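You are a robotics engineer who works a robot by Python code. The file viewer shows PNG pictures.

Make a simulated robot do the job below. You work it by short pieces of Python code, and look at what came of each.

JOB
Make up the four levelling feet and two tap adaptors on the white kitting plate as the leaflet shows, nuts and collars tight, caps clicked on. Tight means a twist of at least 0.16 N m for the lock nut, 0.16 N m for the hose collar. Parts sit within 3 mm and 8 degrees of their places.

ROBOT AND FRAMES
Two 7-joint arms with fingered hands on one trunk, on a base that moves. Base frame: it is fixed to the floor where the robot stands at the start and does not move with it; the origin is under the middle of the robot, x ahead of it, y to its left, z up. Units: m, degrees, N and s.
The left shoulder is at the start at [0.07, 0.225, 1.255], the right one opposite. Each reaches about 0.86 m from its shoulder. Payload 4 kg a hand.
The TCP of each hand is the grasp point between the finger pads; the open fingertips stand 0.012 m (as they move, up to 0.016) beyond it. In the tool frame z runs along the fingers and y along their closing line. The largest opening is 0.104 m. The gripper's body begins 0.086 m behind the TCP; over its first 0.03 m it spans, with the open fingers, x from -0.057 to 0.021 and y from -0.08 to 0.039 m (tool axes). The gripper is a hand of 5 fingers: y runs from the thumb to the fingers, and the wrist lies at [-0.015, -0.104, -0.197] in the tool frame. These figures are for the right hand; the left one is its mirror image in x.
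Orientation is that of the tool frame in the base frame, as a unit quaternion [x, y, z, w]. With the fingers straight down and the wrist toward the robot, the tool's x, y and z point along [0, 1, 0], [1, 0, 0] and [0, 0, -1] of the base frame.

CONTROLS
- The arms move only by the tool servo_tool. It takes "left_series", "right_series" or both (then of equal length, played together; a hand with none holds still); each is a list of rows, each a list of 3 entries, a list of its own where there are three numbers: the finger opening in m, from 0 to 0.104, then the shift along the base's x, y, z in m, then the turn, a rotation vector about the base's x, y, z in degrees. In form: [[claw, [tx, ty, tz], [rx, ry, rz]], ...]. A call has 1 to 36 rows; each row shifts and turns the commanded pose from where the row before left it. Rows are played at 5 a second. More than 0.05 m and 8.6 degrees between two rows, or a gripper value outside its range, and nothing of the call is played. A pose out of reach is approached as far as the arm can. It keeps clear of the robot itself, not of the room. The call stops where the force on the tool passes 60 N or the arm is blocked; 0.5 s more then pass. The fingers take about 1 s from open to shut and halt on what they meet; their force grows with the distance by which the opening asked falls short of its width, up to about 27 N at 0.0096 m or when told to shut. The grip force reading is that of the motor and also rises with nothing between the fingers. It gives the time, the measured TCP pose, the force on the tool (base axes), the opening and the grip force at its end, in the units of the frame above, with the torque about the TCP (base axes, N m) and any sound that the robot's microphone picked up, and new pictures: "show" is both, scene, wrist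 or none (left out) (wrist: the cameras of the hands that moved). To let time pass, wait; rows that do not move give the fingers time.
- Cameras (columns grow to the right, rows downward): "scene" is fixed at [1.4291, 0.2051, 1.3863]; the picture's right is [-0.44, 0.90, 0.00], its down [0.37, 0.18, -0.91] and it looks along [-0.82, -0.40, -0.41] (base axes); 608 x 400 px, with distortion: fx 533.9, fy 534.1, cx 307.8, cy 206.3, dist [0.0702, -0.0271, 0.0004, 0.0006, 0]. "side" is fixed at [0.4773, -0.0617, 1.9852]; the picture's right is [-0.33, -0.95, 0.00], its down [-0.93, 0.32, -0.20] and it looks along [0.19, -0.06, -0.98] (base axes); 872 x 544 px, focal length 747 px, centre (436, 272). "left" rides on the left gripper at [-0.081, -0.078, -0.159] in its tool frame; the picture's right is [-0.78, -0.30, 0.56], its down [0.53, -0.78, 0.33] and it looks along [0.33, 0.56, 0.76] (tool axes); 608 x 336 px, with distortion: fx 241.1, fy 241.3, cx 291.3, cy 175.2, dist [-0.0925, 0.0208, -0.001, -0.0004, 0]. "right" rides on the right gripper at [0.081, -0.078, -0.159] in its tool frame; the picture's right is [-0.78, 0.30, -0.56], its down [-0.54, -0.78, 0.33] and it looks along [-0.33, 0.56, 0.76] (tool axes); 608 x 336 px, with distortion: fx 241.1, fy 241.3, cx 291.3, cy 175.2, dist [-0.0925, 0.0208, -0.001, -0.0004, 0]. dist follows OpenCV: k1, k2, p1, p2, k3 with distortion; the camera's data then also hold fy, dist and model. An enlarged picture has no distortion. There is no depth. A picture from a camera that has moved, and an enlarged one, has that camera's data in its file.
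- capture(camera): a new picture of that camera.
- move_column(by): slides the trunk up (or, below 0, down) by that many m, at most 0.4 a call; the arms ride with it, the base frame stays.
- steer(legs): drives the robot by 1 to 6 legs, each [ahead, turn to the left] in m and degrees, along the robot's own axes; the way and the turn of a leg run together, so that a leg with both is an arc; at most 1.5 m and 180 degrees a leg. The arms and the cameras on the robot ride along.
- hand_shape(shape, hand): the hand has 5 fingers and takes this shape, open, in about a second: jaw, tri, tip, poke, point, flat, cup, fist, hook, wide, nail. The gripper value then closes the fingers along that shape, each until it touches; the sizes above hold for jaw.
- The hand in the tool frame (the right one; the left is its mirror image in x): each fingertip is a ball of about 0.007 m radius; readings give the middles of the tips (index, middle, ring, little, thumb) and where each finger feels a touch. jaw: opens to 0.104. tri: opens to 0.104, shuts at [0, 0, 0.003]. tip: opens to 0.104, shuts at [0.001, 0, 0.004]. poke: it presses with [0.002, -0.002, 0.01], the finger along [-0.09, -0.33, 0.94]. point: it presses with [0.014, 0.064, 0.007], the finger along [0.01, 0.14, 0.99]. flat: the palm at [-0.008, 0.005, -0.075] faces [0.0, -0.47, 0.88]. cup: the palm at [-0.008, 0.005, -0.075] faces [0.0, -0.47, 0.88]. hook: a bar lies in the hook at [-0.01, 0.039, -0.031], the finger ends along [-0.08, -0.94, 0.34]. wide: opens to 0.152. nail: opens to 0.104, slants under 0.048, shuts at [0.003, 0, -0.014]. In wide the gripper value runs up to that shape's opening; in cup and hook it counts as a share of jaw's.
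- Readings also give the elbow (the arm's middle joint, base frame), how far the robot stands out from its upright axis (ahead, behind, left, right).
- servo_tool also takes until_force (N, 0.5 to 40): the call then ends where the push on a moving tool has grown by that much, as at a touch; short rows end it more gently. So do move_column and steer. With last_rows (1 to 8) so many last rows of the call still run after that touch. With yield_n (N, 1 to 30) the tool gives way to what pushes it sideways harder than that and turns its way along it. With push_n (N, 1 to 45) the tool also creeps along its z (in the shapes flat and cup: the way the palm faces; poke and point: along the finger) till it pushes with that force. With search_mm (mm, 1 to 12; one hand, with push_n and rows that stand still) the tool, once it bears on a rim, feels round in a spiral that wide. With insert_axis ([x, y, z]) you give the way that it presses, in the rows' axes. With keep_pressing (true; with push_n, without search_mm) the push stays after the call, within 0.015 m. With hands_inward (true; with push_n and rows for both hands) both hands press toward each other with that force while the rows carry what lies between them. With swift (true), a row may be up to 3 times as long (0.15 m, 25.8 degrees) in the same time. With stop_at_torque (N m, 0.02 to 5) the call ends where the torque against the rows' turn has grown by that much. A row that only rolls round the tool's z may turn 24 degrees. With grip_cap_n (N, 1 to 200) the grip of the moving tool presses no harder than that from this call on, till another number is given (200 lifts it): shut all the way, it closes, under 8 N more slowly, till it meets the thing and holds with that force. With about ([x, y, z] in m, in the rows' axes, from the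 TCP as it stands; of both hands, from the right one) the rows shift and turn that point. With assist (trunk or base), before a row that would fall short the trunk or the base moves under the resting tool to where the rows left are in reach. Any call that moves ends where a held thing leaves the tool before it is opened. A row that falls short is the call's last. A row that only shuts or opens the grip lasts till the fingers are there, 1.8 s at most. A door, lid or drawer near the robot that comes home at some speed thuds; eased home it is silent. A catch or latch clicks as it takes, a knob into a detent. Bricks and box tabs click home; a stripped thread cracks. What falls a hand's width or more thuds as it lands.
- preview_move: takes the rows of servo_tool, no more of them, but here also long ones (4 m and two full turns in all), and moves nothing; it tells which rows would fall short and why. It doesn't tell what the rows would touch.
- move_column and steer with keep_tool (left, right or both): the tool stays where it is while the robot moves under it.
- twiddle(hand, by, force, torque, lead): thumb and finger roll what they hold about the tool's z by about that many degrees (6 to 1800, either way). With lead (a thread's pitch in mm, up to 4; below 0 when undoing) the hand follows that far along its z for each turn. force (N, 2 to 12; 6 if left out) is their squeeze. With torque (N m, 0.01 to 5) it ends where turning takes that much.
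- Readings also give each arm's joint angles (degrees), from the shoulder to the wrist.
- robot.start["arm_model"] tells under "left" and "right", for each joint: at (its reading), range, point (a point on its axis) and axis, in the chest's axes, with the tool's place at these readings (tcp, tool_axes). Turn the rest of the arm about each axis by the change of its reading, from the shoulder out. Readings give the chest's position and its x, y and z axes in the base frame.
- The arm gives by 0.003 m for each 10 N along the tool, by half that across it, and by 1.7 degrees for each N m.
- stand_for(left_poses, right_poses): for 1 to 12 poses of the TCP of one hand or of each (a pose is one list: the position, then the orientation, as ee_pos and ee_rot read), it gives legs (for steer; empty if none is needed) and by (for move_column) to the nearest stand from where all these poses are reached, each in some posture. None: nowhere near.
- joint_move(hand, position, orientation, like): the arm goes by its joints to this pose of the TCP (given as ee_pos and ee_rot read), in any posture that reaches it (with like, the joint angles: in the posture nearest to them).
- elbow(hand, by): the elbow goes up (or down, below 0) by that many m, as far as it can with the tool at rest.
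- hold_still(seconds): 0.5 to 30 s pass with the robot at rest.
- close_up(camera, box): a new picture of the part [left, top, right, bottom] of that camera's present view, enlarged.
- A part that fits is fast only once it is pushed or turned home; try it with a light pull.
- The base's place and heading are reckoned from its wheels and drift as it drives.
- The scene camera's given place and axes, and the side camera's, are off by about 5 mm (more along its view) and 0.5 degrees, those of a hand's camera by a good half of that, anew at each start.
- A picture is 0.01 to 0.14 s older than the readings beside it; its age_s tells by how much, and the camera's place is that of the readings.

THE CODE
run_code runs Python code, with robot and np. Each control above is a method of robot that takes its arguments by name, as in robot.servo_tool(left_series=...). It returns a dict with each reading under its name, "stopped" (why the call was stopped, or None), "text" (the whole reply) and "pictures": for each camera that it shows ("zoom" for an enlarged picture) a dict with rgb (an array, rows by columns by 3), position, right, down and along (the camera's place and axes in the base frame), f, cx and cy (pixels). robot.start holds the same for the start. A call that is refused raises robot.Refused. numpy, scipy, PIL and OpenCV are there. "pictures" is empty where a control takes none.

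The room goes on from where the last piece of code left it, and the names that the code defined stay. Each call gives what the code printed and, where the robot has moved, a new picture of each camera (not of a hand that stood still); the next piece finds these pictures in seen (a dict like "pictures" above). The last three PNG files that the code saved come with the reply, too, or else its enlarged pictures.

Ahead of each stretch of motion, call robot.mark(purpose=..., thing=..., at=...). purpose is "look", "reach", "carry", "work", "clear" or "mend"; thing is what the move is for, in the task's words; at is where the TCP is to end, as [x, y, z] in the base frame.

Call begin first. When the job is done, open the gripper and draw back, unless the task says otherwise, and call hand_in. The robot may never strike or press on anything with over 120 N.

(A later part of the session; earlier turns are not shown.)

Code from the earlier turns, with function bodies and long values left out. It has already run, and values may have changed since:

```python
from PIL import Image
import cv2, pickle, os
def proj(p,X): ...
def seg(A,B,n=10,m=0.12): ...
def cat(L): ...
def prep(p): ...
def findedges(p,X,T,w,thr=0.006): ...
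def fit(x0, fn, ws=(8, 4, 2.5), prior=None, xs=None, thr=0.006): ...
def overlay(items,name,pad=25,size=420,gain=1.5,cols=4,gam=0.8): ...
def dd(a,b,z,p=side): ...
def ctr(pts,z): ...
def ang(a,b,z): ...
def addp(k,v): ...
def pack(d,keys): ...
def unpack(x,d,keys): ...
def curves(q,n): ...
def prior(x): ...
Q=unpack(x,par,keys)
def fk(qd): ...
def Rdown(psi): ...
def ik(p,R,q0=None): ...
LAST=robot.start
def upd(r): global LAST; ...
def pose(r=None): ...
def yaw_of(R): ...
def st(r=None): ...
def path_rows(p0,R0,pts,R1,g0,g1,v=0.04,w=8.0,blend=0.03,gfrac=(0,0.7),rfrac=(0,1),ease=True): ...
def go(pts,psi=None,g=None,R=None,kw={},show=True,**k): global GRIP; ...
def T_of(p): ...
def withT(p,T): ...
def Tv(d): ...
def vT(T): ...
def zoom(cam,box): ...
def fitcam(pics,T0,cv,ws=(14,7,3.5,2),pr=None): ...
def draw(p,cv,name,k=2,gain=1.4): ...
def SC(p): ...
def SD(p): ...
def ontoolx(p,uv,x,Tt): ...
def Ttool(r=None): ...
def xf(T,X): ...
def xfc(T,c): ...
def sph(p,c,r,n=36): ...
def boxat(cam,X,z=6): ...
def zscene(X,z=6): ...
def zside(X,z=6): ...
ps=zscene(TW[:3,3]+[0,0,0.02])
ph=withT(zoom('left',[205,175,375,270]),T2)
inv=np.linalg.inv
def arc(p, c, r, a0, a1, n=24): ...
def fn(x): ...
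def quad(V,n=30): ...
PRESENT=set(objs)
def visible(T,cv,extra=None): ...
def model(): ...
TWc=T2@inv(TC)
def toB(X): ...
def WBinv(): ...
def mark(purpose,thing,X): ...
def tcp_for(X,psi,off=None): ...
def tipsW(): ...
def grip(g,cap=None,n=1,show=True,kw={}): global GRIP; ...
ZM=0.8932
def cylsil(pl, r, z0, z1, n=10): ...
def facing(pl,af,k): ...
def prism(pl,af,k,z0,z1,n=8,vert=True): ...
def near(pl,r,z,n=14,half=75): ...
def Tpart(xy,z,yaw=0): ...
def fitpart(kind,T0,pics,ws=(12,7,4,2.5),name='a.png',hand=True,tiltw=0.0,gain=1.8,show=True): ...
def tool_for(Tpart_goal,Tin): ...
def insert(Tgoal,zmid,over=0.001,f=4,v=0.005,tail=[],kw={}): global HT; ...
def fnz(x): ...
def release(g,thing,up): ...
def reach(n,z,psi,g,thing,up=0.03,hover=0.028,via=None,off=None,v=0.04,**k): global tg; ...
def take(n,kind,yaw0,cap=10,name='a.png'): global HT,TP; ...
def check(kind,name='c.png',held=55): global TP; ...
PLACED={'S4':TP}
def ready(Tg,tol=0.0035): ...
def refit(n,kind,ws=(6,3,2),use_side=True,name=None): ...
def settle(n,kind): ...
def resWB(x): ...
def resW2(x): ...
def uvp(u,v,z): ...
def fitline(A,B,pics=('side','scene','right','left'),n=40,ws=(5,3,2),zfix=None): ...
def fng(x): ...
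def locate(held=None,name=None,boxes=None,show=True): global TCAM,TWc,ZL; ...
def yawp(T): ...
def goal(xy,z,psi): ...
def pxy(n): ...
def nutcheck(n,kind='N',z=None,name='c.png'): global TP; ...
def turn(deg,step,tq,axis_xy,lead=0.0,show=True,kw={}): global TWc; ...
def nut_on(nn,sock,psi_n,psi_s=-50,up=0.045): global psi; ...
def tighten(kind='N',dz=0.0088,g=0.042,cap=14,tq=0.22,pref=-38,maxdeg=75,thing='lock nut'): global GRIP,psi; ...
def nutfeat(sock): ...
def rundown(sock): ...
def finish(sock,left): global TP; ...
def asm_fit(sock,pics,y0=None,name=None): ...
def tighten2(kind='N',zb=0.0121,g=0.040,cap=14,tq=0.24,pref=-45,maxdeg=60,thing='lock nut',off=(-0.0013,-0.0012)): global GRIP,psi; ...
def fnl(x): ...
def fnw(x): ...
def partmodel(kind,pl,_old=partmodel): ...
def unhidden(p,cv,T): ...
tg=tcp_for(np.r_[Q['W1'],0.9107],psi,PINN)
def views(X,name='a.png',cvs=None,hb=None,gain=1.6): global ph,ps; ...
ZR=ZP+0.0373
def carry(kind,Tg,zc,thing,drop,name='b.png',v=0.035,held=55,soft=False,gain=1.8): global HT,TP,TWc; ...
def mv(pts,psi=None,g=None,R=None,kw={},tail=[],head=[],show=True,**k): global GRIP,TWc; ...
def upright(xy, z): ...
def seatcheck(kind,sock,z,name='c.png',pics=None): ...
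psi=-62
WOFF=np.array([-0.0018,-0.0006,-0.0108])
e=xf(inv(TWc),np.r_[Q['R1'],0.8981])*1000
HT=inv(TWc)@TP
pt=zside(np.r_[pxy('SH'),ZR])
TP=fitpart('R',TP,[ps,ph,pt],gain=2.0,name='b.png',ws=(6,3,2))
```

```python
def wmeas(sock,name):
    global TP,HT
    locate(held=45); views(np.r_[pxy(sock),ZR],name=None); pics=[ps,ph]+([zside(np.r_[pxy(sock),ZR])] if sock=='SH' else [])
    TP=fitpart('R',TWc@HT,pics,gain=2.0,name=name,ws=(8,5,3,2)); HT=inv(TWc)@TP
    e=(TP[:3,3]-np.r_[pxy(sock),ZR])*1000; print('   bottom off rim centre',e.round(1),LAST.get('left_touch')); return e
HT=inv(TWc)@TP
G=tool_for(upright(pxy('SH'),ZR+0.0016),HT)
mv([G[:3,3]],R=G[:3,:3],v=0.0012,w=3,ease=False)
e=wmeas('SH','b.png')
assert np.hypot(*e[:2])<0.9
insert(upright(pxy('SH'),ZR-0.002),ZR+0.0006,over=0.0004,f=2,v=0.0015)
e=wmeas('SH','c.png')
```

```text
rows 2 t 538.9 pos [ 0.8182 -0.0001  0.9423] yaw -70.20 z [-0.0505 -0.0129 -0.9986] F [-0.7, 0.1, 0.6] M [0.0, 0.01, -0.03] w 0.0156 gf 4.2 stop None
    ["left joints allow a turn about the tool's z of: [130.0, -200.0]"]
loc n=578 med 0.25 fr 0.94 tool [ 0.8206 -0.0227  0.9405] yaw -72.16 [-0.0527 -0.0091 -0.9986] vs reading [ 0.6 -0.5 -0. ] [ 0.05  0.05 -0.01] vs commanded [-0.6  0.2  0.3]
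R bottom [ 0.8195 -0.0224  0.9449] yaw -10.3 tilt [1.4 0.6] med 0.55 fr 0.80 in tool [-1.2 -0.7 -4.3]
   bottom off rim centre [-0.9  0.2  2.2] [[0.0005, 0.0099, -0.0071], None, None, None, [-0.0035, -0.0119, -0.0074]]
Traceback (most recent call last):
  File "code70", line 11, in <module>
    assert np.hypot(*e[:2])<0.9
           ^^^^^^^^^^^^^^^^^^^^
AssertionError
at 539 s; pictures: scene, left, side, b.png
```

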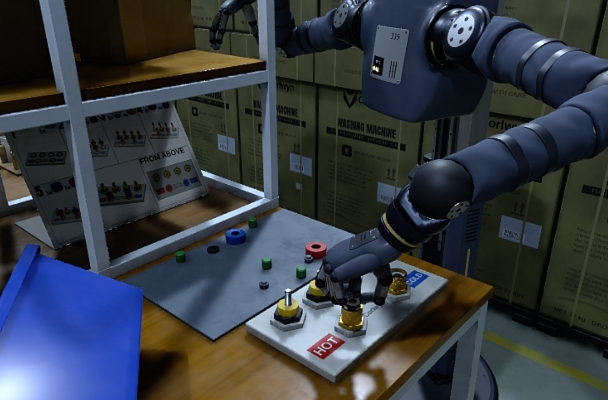

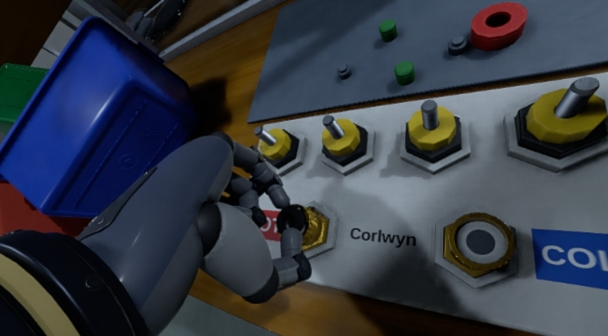

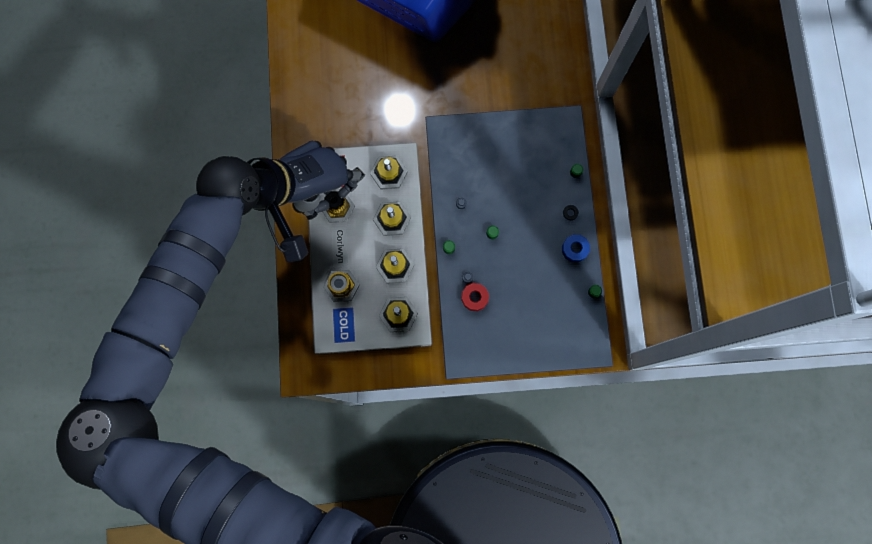

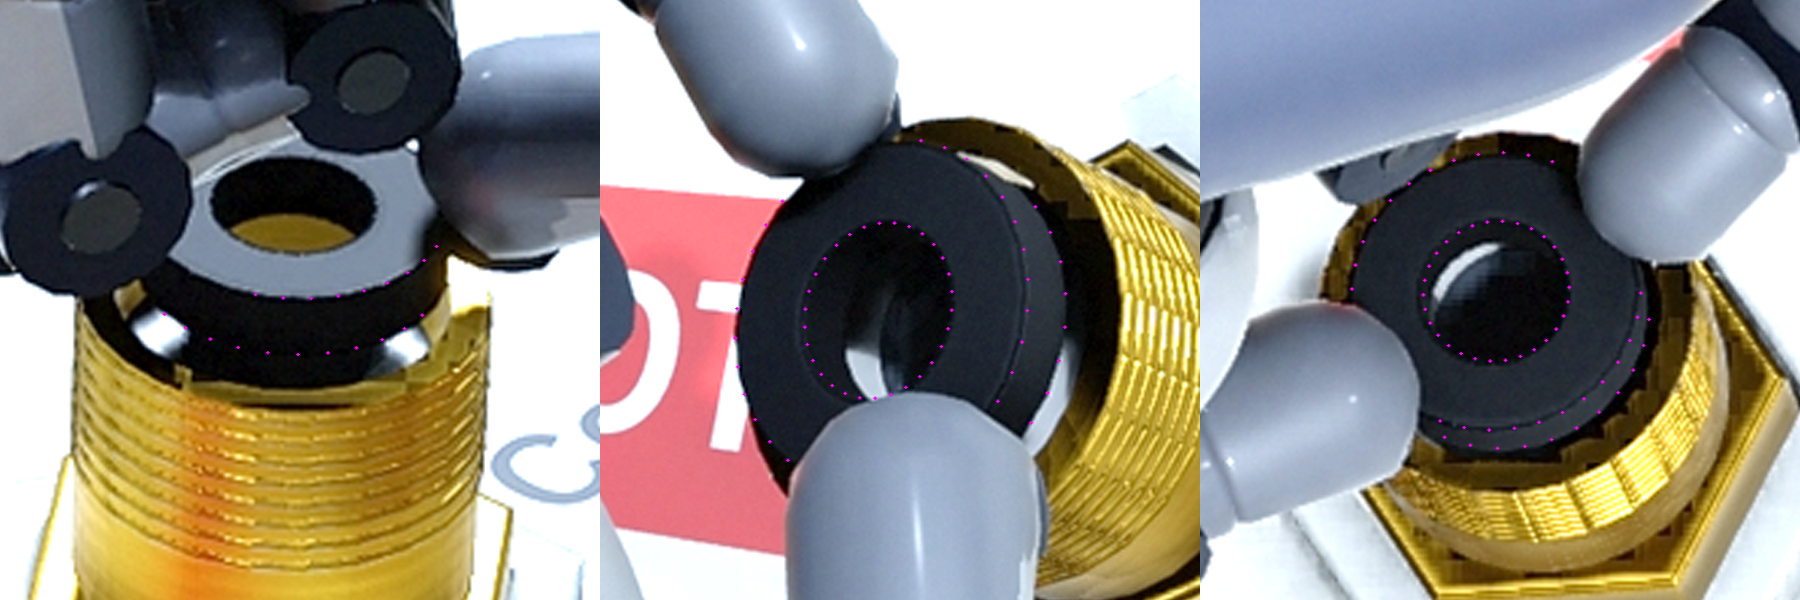

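```python
def rimfit(sock,pics,name=None):
    xy=pxy(sock); loc=[]
    for p in pics:
        pl=p['position']-np.r_[xy,0]; c=cat([near(pl,.0151,ZR,30,80),near(pl,.0122,ZR,20,50),cylsil(pl,.0150,ZR-0.02,ZR-0.014,6)])
        k=unhidden(p,xfc(Tpart(xy,0),c),None); loc.append((c[0][k],c[1][k]))
    fn=lambda d:[(p,xfc(Tpart(xy+d,0),c)) for p,c in zip(pics,loc)]
    d,med,fr=fit(np.zeros(2),fn,ws=(6,4,2.5),xs=[1e-3]*2); print('rim shift mm',(d*1000).round(2),round(med,2),round(fr,2))
    if name: overlay(fn(d),name,size=500,pad=40,gain=1.6)
    return d
pt=zside(np.r_[pxy('SH'),ZR]); d=rimfit('SH',[ps,ph,pt],'a.png')
if np.linalg.norm(d)<0.001: PLACED['SH'][:2,3]+=d
Tg=TP.copy(); Tg[:3,3]=np.r_[pxy('SH'),ZR-0.002]
insert(Tg,ZR+0.0014,over=0.0004,f=2,v=0.0012)
e=wmeas('SH','c.png')
```

```text
rim shift mm [-0.1   0.31] 0.53 0.68
rows 5 t 540.3 pos [0.818  0.0012 0.938 ] yaw -70.31 z [-0.0505 -0.0128 -0.9986] F [-0.3, 0.1, 1.2] M [-0.03, 0.02, -0.02] w 0.0156 gf 3.5 stop None
    ["left joints allow a turn about the tool's z of: [130.0, -200.0]"]
loc n=562 med 0.25 fr 0.94 tool [ 0.8212 -0.0222  0.9364] yaw -72.17 [-0.0524 -0.0096 -0.9986] vs reading [ 0.8  0.2 -0.2] [ 0.03 -0.01  0.03] vs commanded [ 1.1 -0.  -0.3]
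R bottom [ 0.8203 -0.0218  0.9411] yaw -10.2 tilt [-2.6  0.7] med 0.40 fr 0.75 in tool [-1.  -0.7 -4.6]
   bottom off rim centre [ 0.   0.4 -1.6] [[0.0001, 0.0094, -0.007], None, None, None, [-0.003, -0.0135, -0.008]]
at 540 s; pictures: scene, left, side, a.png, c.png
```

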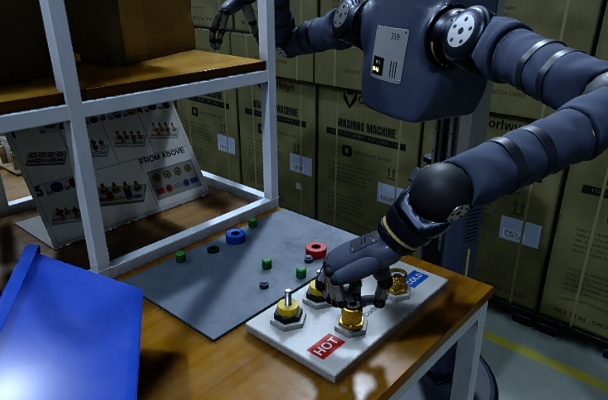

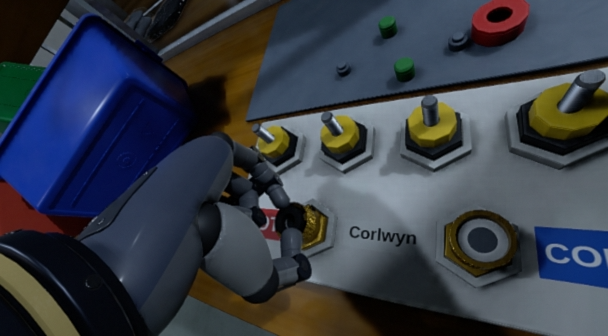

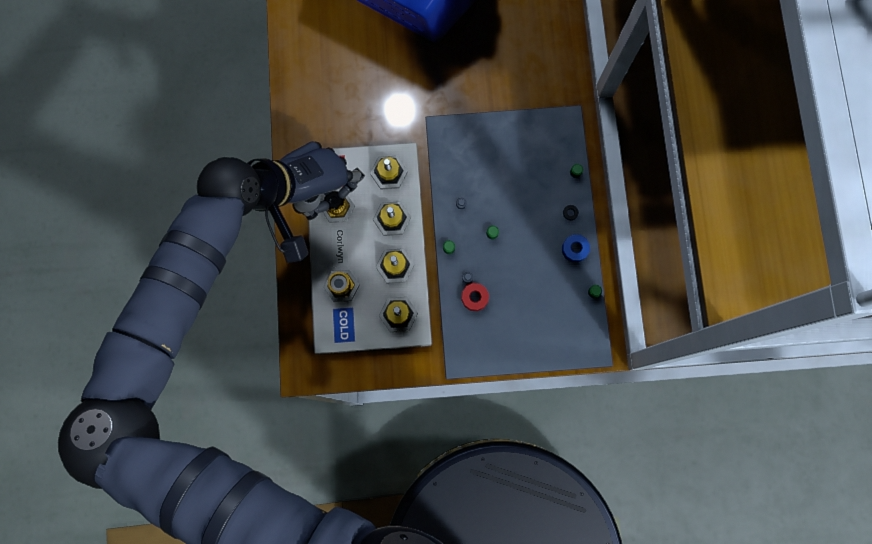

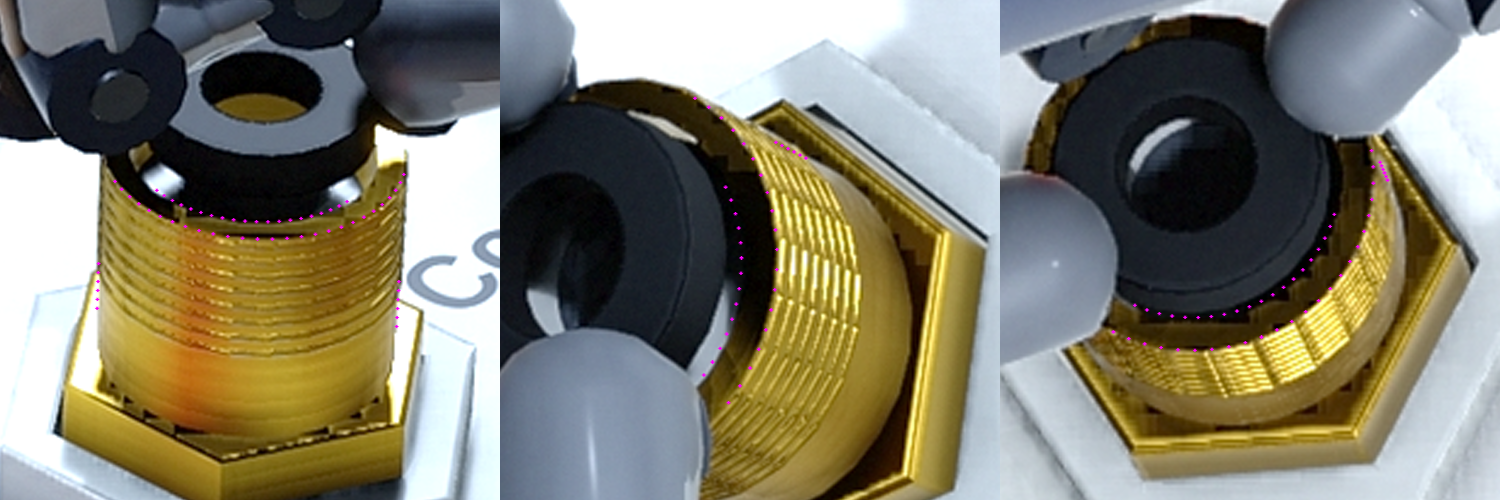

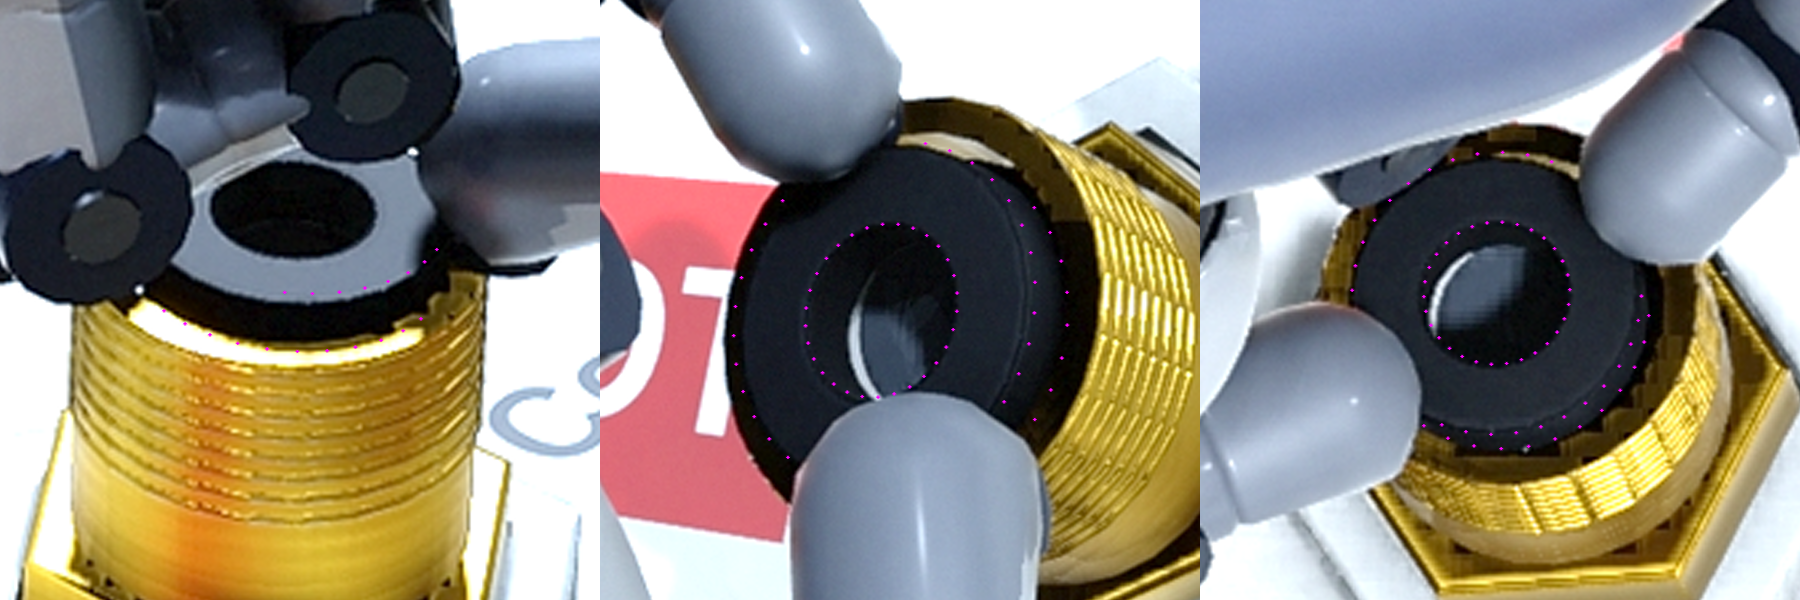

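```python
mark('clear','washer',TWc[:3,3]+[0,0,0.012])
grip(0.030)
locate(held=45); views(np.r_[pxy('SH'),ZR],name=None)
seatcheck('R','SH',ZR-0.0052,pics=[ps,ph,zside(np.r_[pxy('SH'),ZR])]);
```

```text
t 541.8 pos [0.818  0.0014 0.9376] yaw -70.20 z [-0.0509 -0.0109 -0.9986] F [1.1, 0.1, -0.2] M [-0.03, -0.02, -0.02] w 0.03 gf 0.1 stop None
    ["left joints allow a turn about the tool's z of: [130.0, -200.0]"]
   tips [[-0.0021, 0.0216, -0.0137], [-0.002, -0.022, -0.0152]]
loc n=562 med 0.26 fr 0.93 tool [ 0.8212 -0.0221  0.936 ] yaw -72.16 [-0.053  -0.0088 -0.9986] vs reading [ 0.7  0.2 -0.2] [ 0.02 -0.02  0.07] vs commanded [ 0.   0.1 -0.4]
R SH off mm [0.  0.8 0.2] tilt [-0.4  0.3] 0.65 0.73
at 542 s; pictures: scene, left, side, c.png
```

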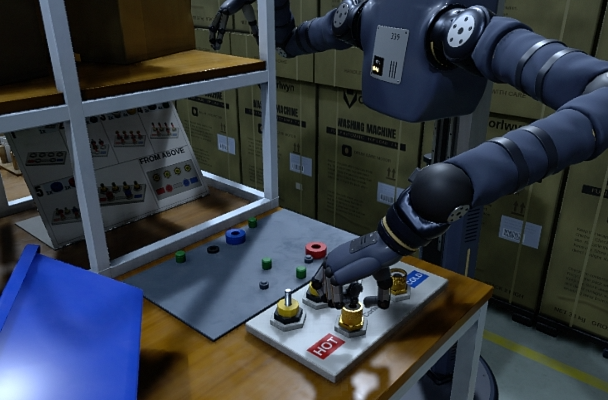

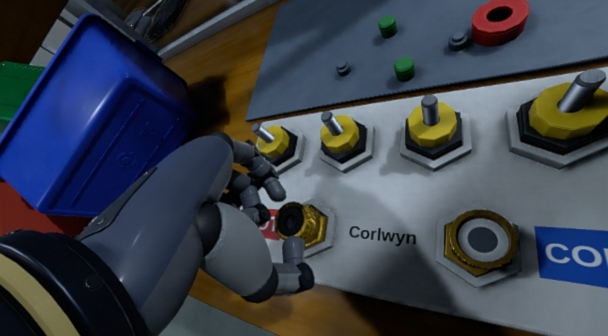

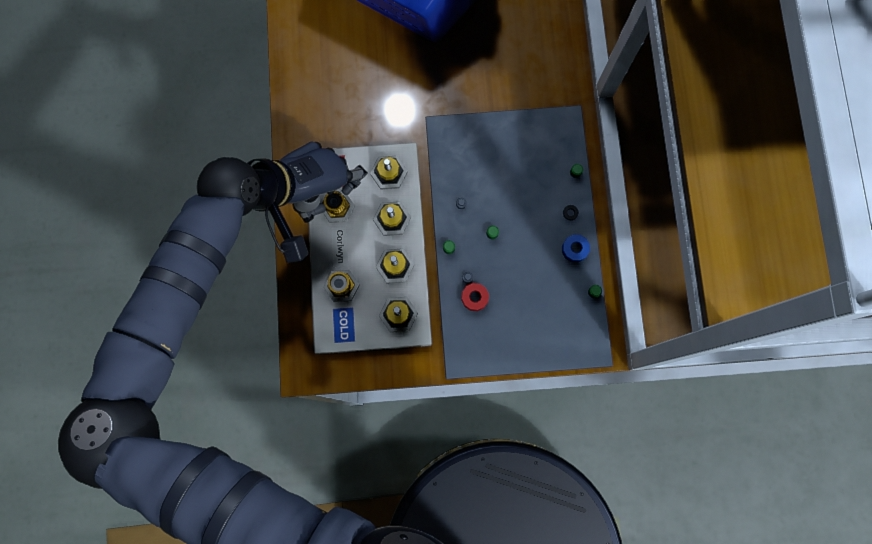

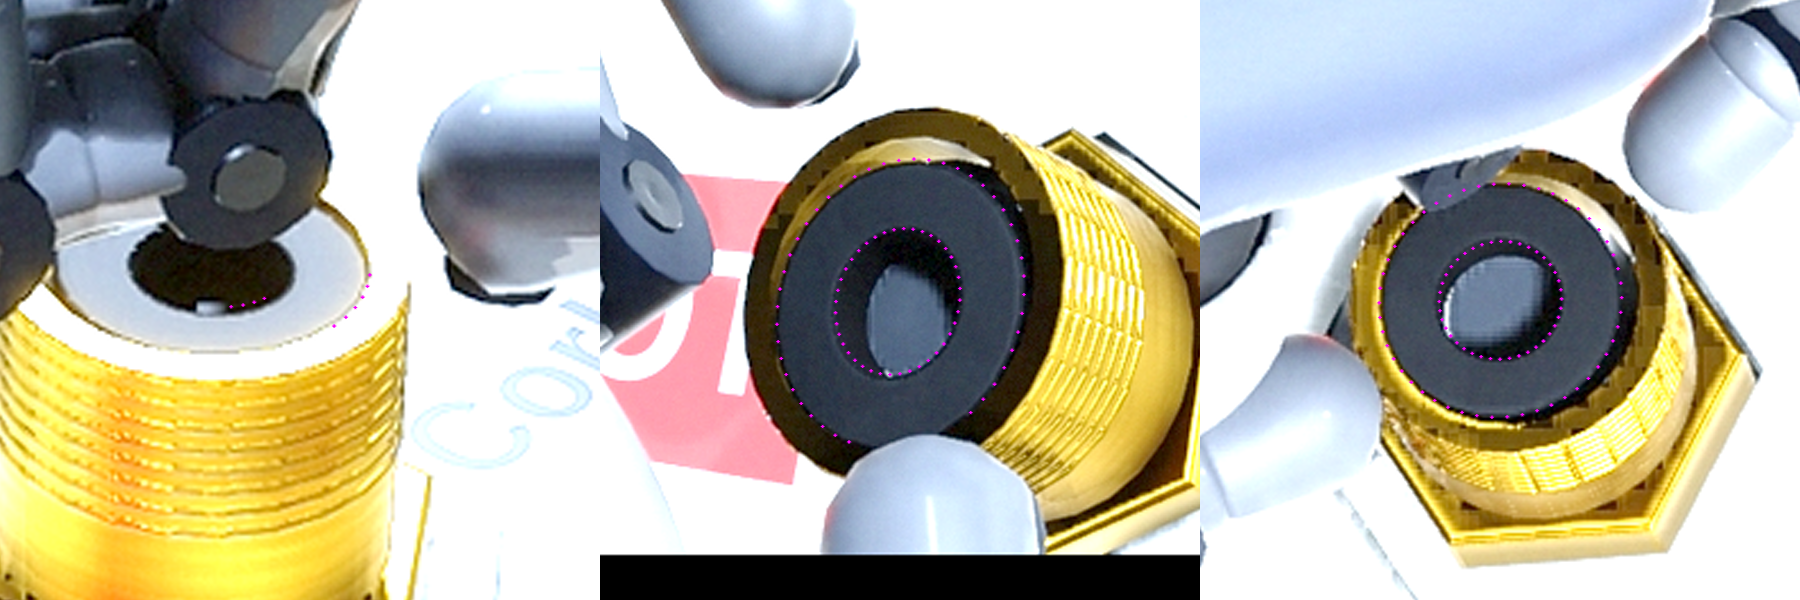

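```python
psi=-61
reach('R2',0.8981,psi,0.033,'washer',up=0.034,hover=0.024,via=0.955,off=WOFF)
views(np.r_[Q['R2'],0.915],gain=2.2,hb=[200,110,420,290])
for n in('blue','C3','R2'): print(n,(xf(inv(TWc),np.r_[Q[n],0.9])*1000).round(1))
```

```text
rows 12 t 545.2 pos [ 0.7106 -0.3332  0.9131] yaw -59.26 z [ 0.0011 -0.0039 -1.    ] F [0.8, 0.2, 0.2] M [-0.02, 0.01, -0.02] w 0.0309 gf 0.0 stop None
    ["left joints allow a turn about the tool's z of: [110.0, -90.0]"]
loc n=167 med 0.16 fr 0.96 tool [ 0.7017 -0.3535  0.9115] yaw -61.22 [-0.0003 -0.001  -1.    ] vs reading [-0.5  0.4 -0.4] [ 0.04 -0.02  0.06] vs commanded [-0.5 -1.1  0.2]
blue [-42.3 -40.5  11.5]
C3 [34.4 53.1 11.6]
R2 [-0.8 -1.3 11.5]
at 545 s; pictures: scene, left, side, a.png
```

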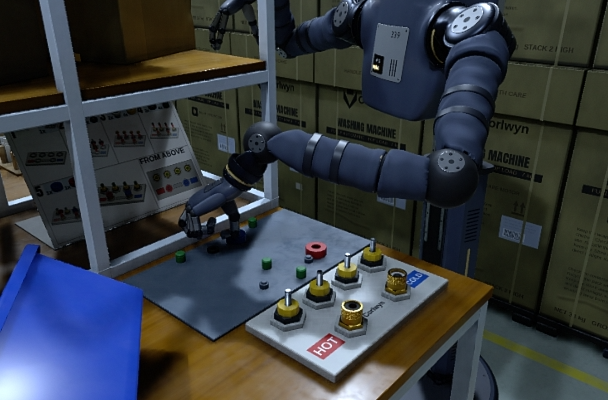

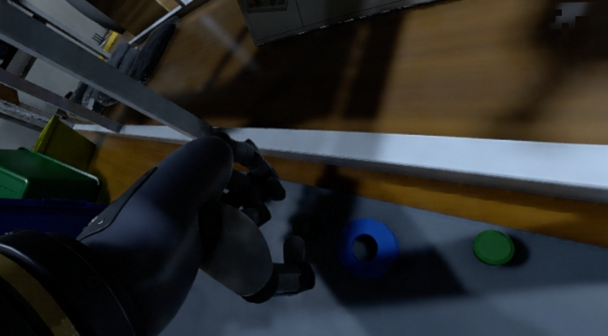

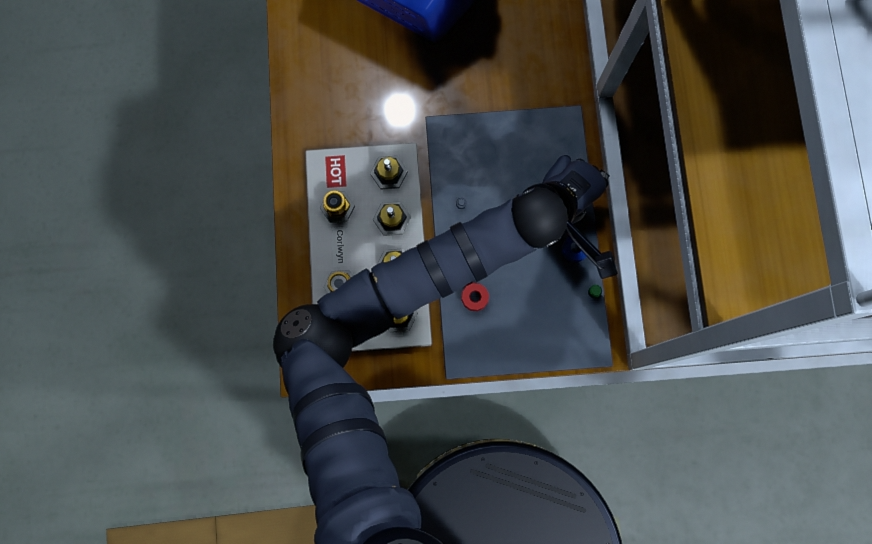

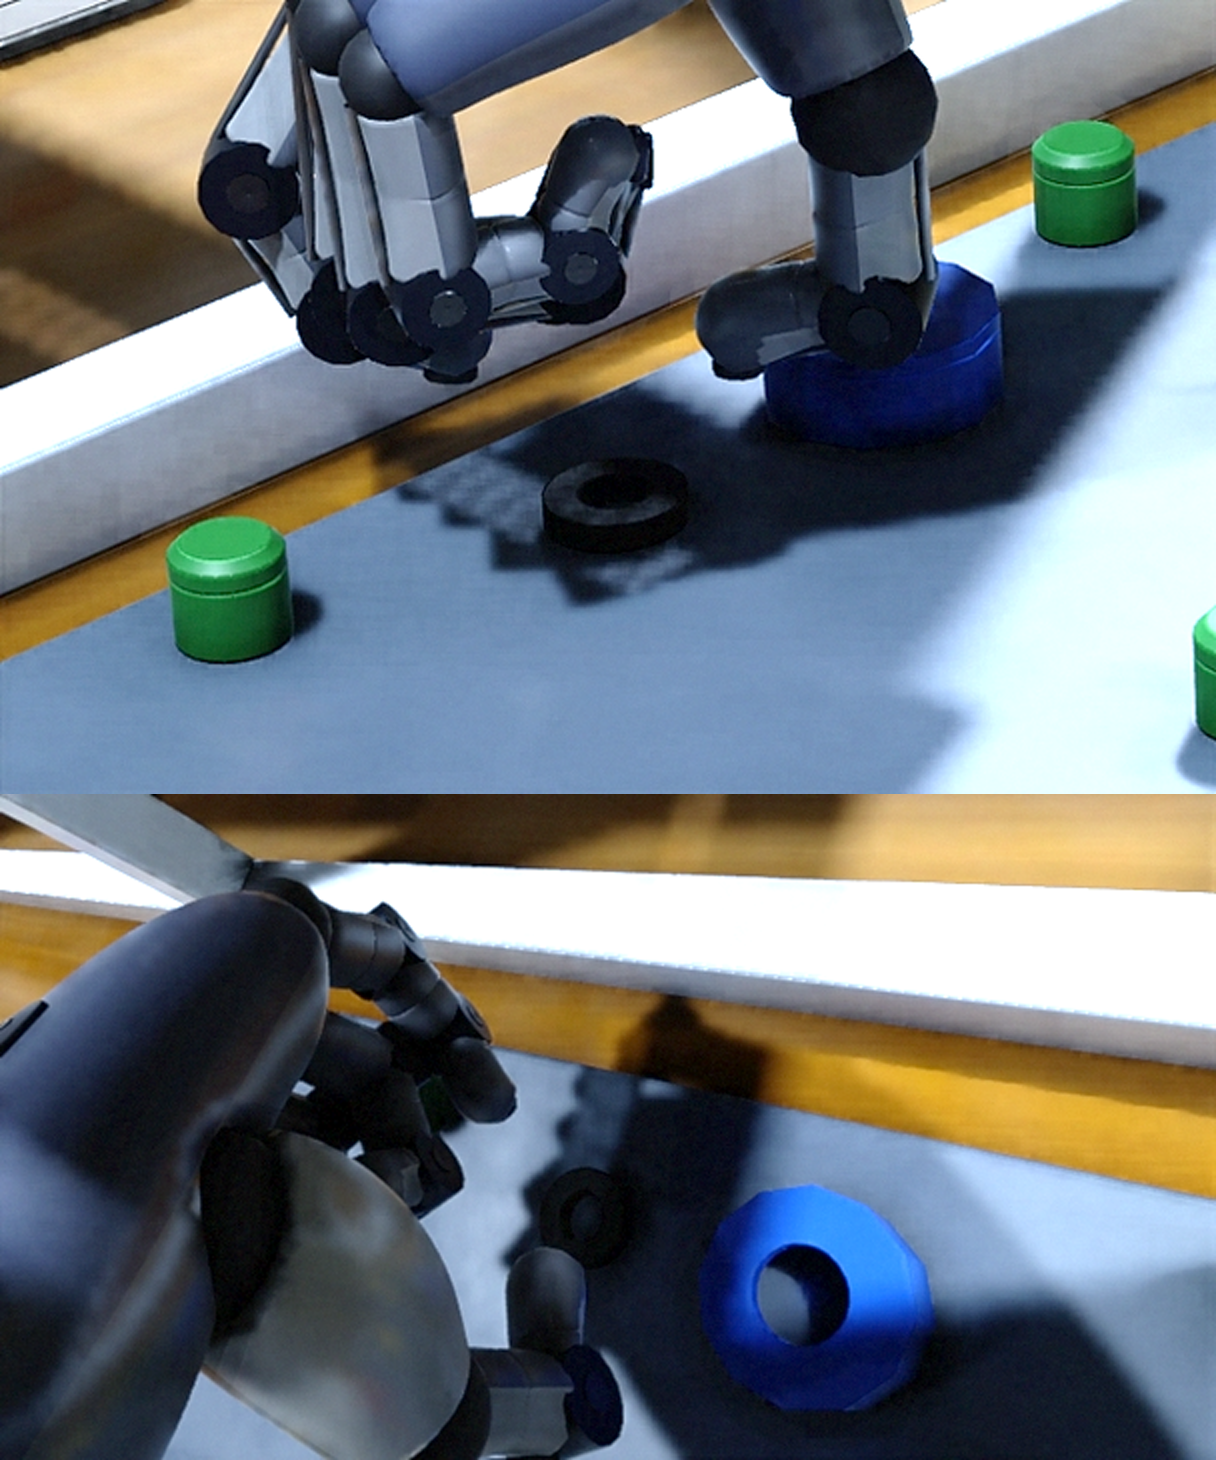

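```python
mv([tg+[0,0,0.012],tg-[0,0,0.0002]],psi=psi,v=0.008,blend=0.003,kw=dict(until_force=2)); locate(held=45)
e=xf(inv(TWc),np.r_[Q['R2'],0.8981])*1000; print('washer top in tool',e,LAST['left_fingertips'],LAST.get('left_touch'))
assert abs(e[2]+11)<0.9 and abs(e[0]+1.6)<1.3 and abs(e[1]+0.6)<1.5
grip(0.0,cap=4); PRESENT.discard('R2'); print(LAST.get('left_touch'))
locate(held=45); views(np.r_[Q['R2'],0.9],name=None)
TP=fitpart('R',Tpart(Q['R2'],ZM),[ps,ph],gain=3.5,tiltw=30); HT=inv(TWc)@TP; print(HT[:3,2])
assert LAST['left_grip_width']>0.014
refit('SC','A',use_side=False)
HT[:3,3]+=[0,0,0.001]
carry('R',goal(pxy('SC'),ZR+0.004,-72),0.968,'washer',0.006,soft=True,held=45,v=0.03,gain=2.5); print(HT[:3,2],LAST['left_grip_width'])
```

```text
rows 5 t 547.0 pos [ 0.7118 -0.3308  0.8891] yaw -58.79 z [-0.0005  0.0019 -1.    ] F [-0.5, 0.1, -0.2] M [-0.03, -0.01, -0.02] w 0.0309 gf 0.1 stop None
    ["left joints allow a turn about the tool's z of: [110.0, -100.0]"]
loc n=94 med 0.16 fr 0.99 tool [ 0.703  -0.3524  0.8871] yaw -60.80 [-0.0012  0.0012 -1.    ] vs reading [-0.8  1.8 -0.3] [0.04 0.02 0.09] vs commanded [-0.7 -1.4 -0.2]
washer top in tool [ -2.5365  -0.9536 -11.0073] [[-0.0023, 0.0233, -0.0137], [0.0084, -0.0044, -0.0473], [0.0252, -0.0071, -0.055], [0.0371, -0.0083, -0.0617], [-0.0021, -0.023, -0.0152]] None
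t 548.5 pos [ 0.7114 -0.3307  0.8898] yaw -58.79 z [ 0.  0. -1.] F [0.3, 0.6, 1.4] M [0.02, 0.01, -0.02] w 0.0152 gf 4.1 stop None
    ["left joints allow a turn about the tool's z of: [110.0, -100.0]"]
   tips [[-0.0027, 0.0137, -0.0128], [-0.003, -0.018, -0.0139]]
[[-0.0022, 0.0096, -0.0074], None, None, None, [0.0015, -0.0114, -0.0072]]
loc n=96 med 0.13 fr 0.99 tool [ 0.7028 -0.3523  0.888 ] yaw -60.73 [-0.0008 -0.     -1.    ] vs reading [-0.8  0.6 -0.3] [0.05 0.01 0.03] vs commanded [-0.2  0.1  0.9]
R bottom [ 0.6998 -0.3527  0.8929] yaw 0.0 tilt [-1.3  0.1] med 0.52 fr 0.86 in tool [-2.8 -1.1 -5. ]
[-0.0202 -0.0133 -0.9997]
SC [  0.7038   0.0083   0.9054 -16.0964] vs socket [0.4 0.4] 0.43 0.89
rows 18 t 552.6 pos [0.7028 0.0281 0.9427] yaw -70.09 z [-0.0237  0.008  -0.9997] F [-0.7, 1.0, 0.4] M [0.04, 0.02, -0.01] w 0.015 gf 4.2 stop None
    ["left joints allow a turn about the tool's z of: [170.0, -10.0]"]
loc n=510 med 0.17 fr 0.94 tool [0.706  0.0087 0.9423] yaw -71.94 [-0.0241  0.0072 -0.9997] vs reading [ 0.1 -1.1 -0.4] [ 0.01 -0.06  0.05] vs commanded [-0.7  0.5 -0.4]
R bottom [0.7035 0.0088 0.9462] yaw -11.3 tilt [-4.6 -3.2] med 0.36 fr 0.82 in tool [-2.5 -1.  -3.8]
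   off mm [-0.3  0.5 -0.5] [[0.0012, 0.0092, -0.0072], None, None, None, [0.0011, -0.0114, -0.0062]]
[-0.1144  0.0137 -0.9933] 0.015
at 553 s; pictures: scene, left, side, a.png, b.png
```

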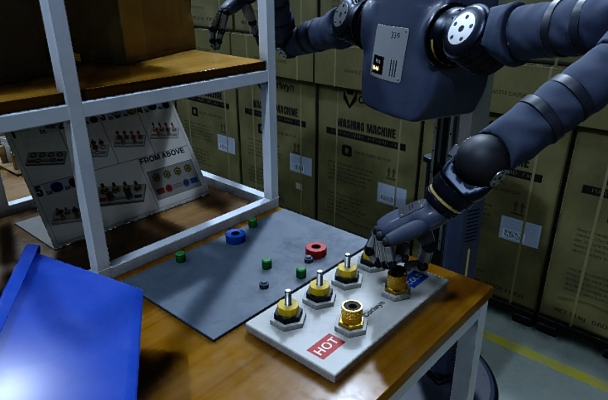

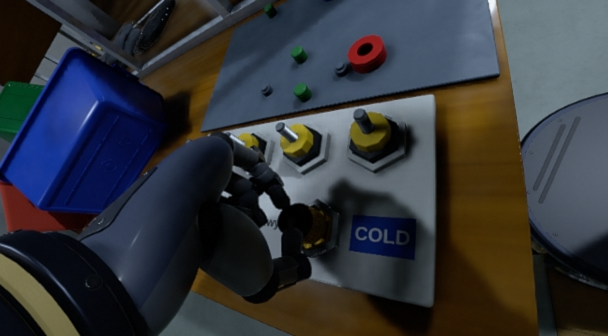

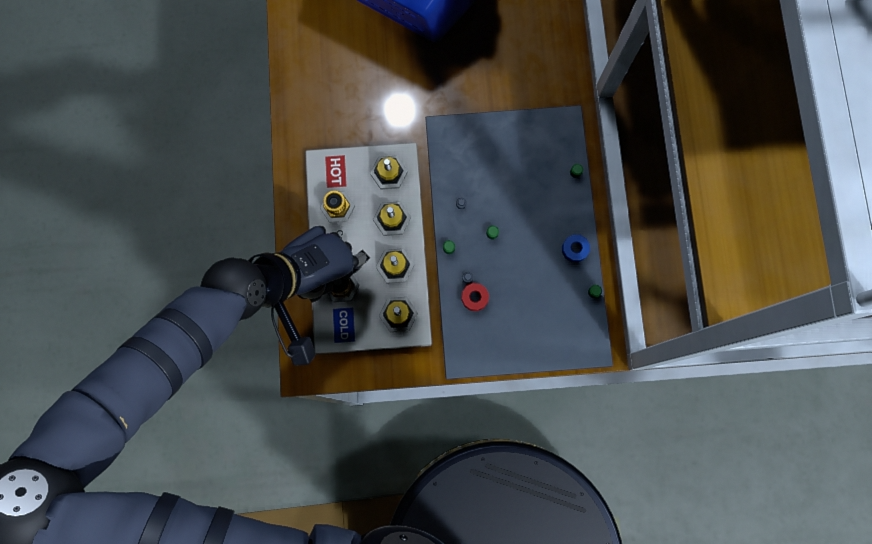

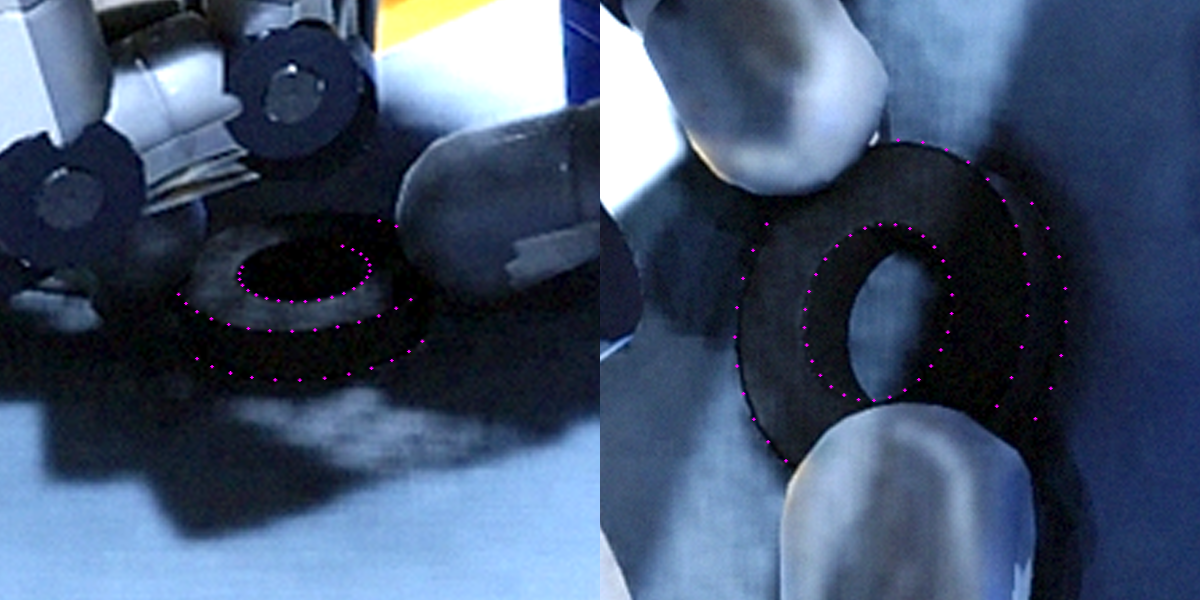

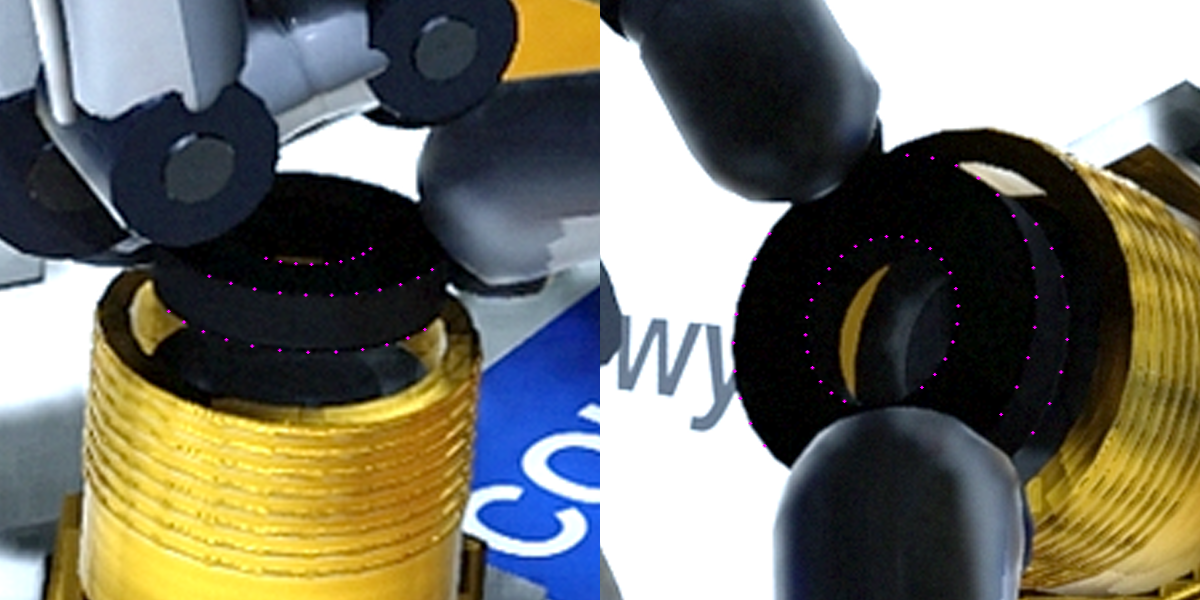

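```python
insert(upright(pxy('SC'),ZR-0.0022),ZR+0.0018,over=0.0004,f=2,v=0.0012)
e=wmeas('SC','c.png')
```

```text
rows 6 t 554.4 pos [0.7041 0.0272 0.9373] yaw -70.23 z [-0.0984 -0.0516 -0.9938] F [-0.6, 1.0, -0.4] M [0.02, -0.02, 0.01] w 0.0149 gf 3.4 stop None
    ["left joints allow a turn about the tool's z of: [160.0, -10.0]"]
loc n=536 med 0.18 fr 0.94 tool [0.7064 0.0071 0.9367] yaw -72.02 [-0.1021 -0.0482 -0.9936] vs reading [-0.  -0.5 -0.6] [ 0.04 -0.03 -0.01] vs commanded [-0.9 -0.2  0.6]
R bottom [0.7058 0.0068 0.9387] yaw -11.7 tilt [-13.1  -1.2] med 0.34 fr 0.90 in tool [-0.8  0.2 -1.9]
   bottom off rim centre [ 2.  -1.5 -4. ] [[0.0011, 0.0099, -0.007], None, None, None, [0.0018, -0.0117, -0.0064]]
at 555 s; pictures: scene, left, side, c.png
```

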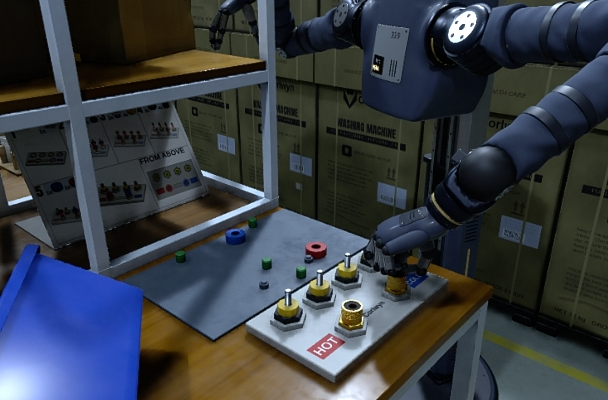

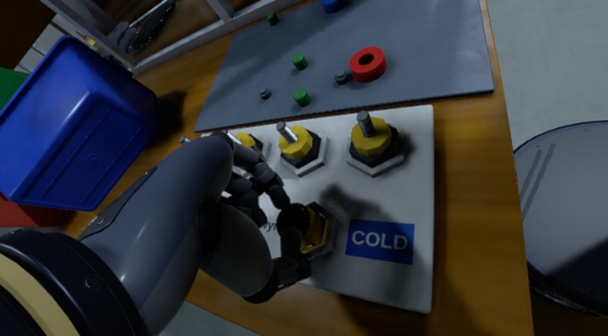

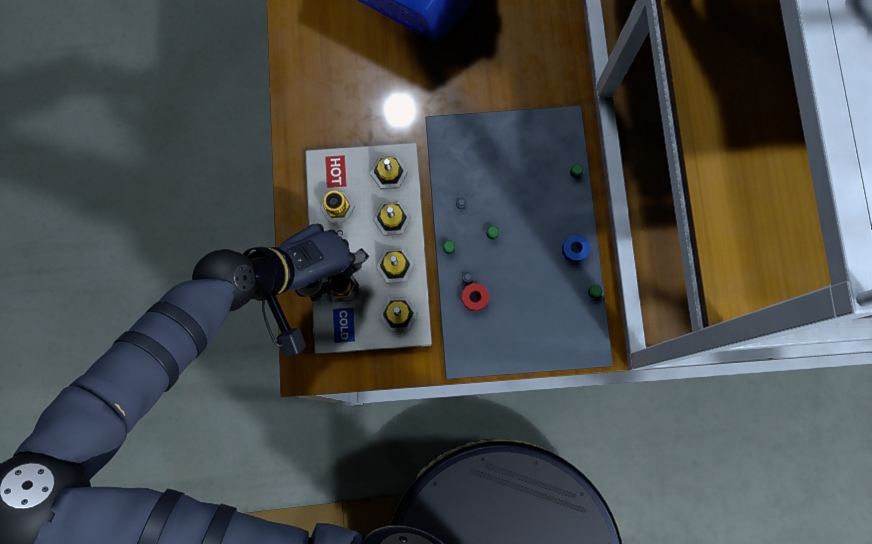

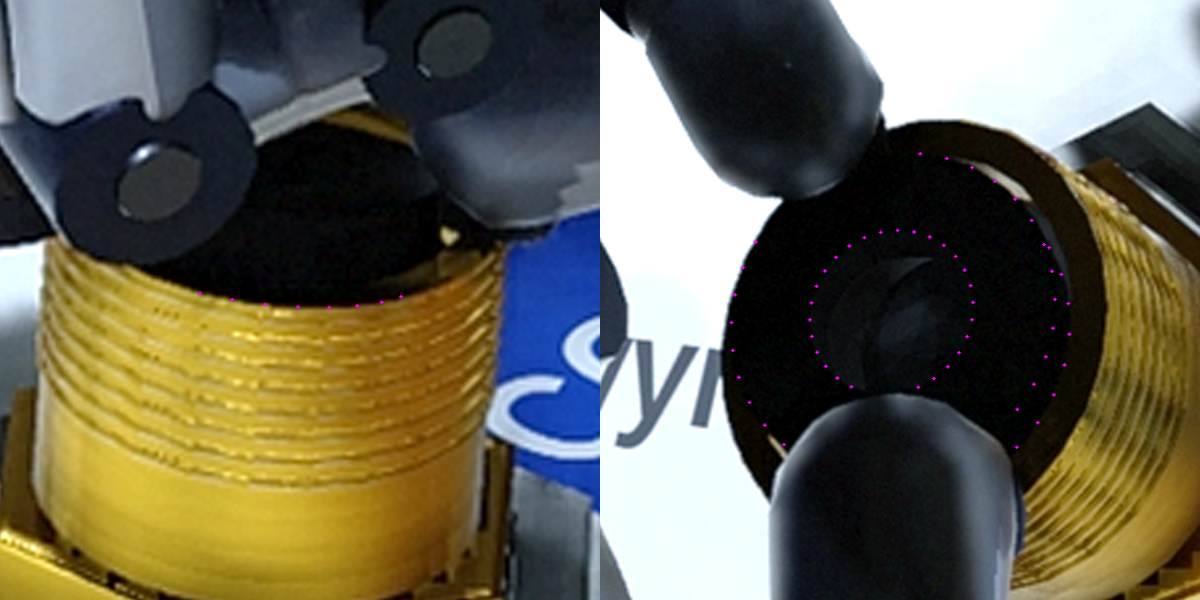

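```python
def avgzoom(cam,box,n=4):
    P=[robot.close_up(camera=cam,box=[float(b) for b in box])['pictures']['zoom'] for _ in range(n)]
    p=dict(P[0]); p['rgb']=np.mean([q['rgb'].astype(np.float32) for q in P],0); prep(p); return p
def dark(p,X,half,name=None,mx=60,size=800,cv=None):
    uv=proj(p,X); k=size/(2*half); M=np.array([[k,0,size/2-k*uv[0]],[0,k,size/2-k*uv[1]]])
    im=cv2.warpAffine((255*np.clip(p['rgb']/mx,0,1)**0.6).astype(np.uint8),M,(size,size),flags=cv2.INTER_CUBIC)
    if cv is not None:
        for q in proj(p,cv[0])@M[:,:2].T+M[:,2]: cv2.circle(im,(int(q[0]*16),int(q[1]*16)),20,(255,0,255),-1,cv2.LINE_AA,4)
    return im
Xc=np.r_[pxy('SC'),ZR]
ps=SC(avgzoom('scene',boxat('scene',Xc))); ph=withT(avgzoom('left',[245,190,347,247]),TCAM); pt=SD(avgzoom('side',boxat('side',Xc)))
Image.fromarray(np.hstack([dark(ps,Xc,80,size=620),dark(ph,Xc,160,size=620),dark(pt,Xc,90,size=620)])).save('a.png')
```

```text
at 555 s; pictures: a.png
```

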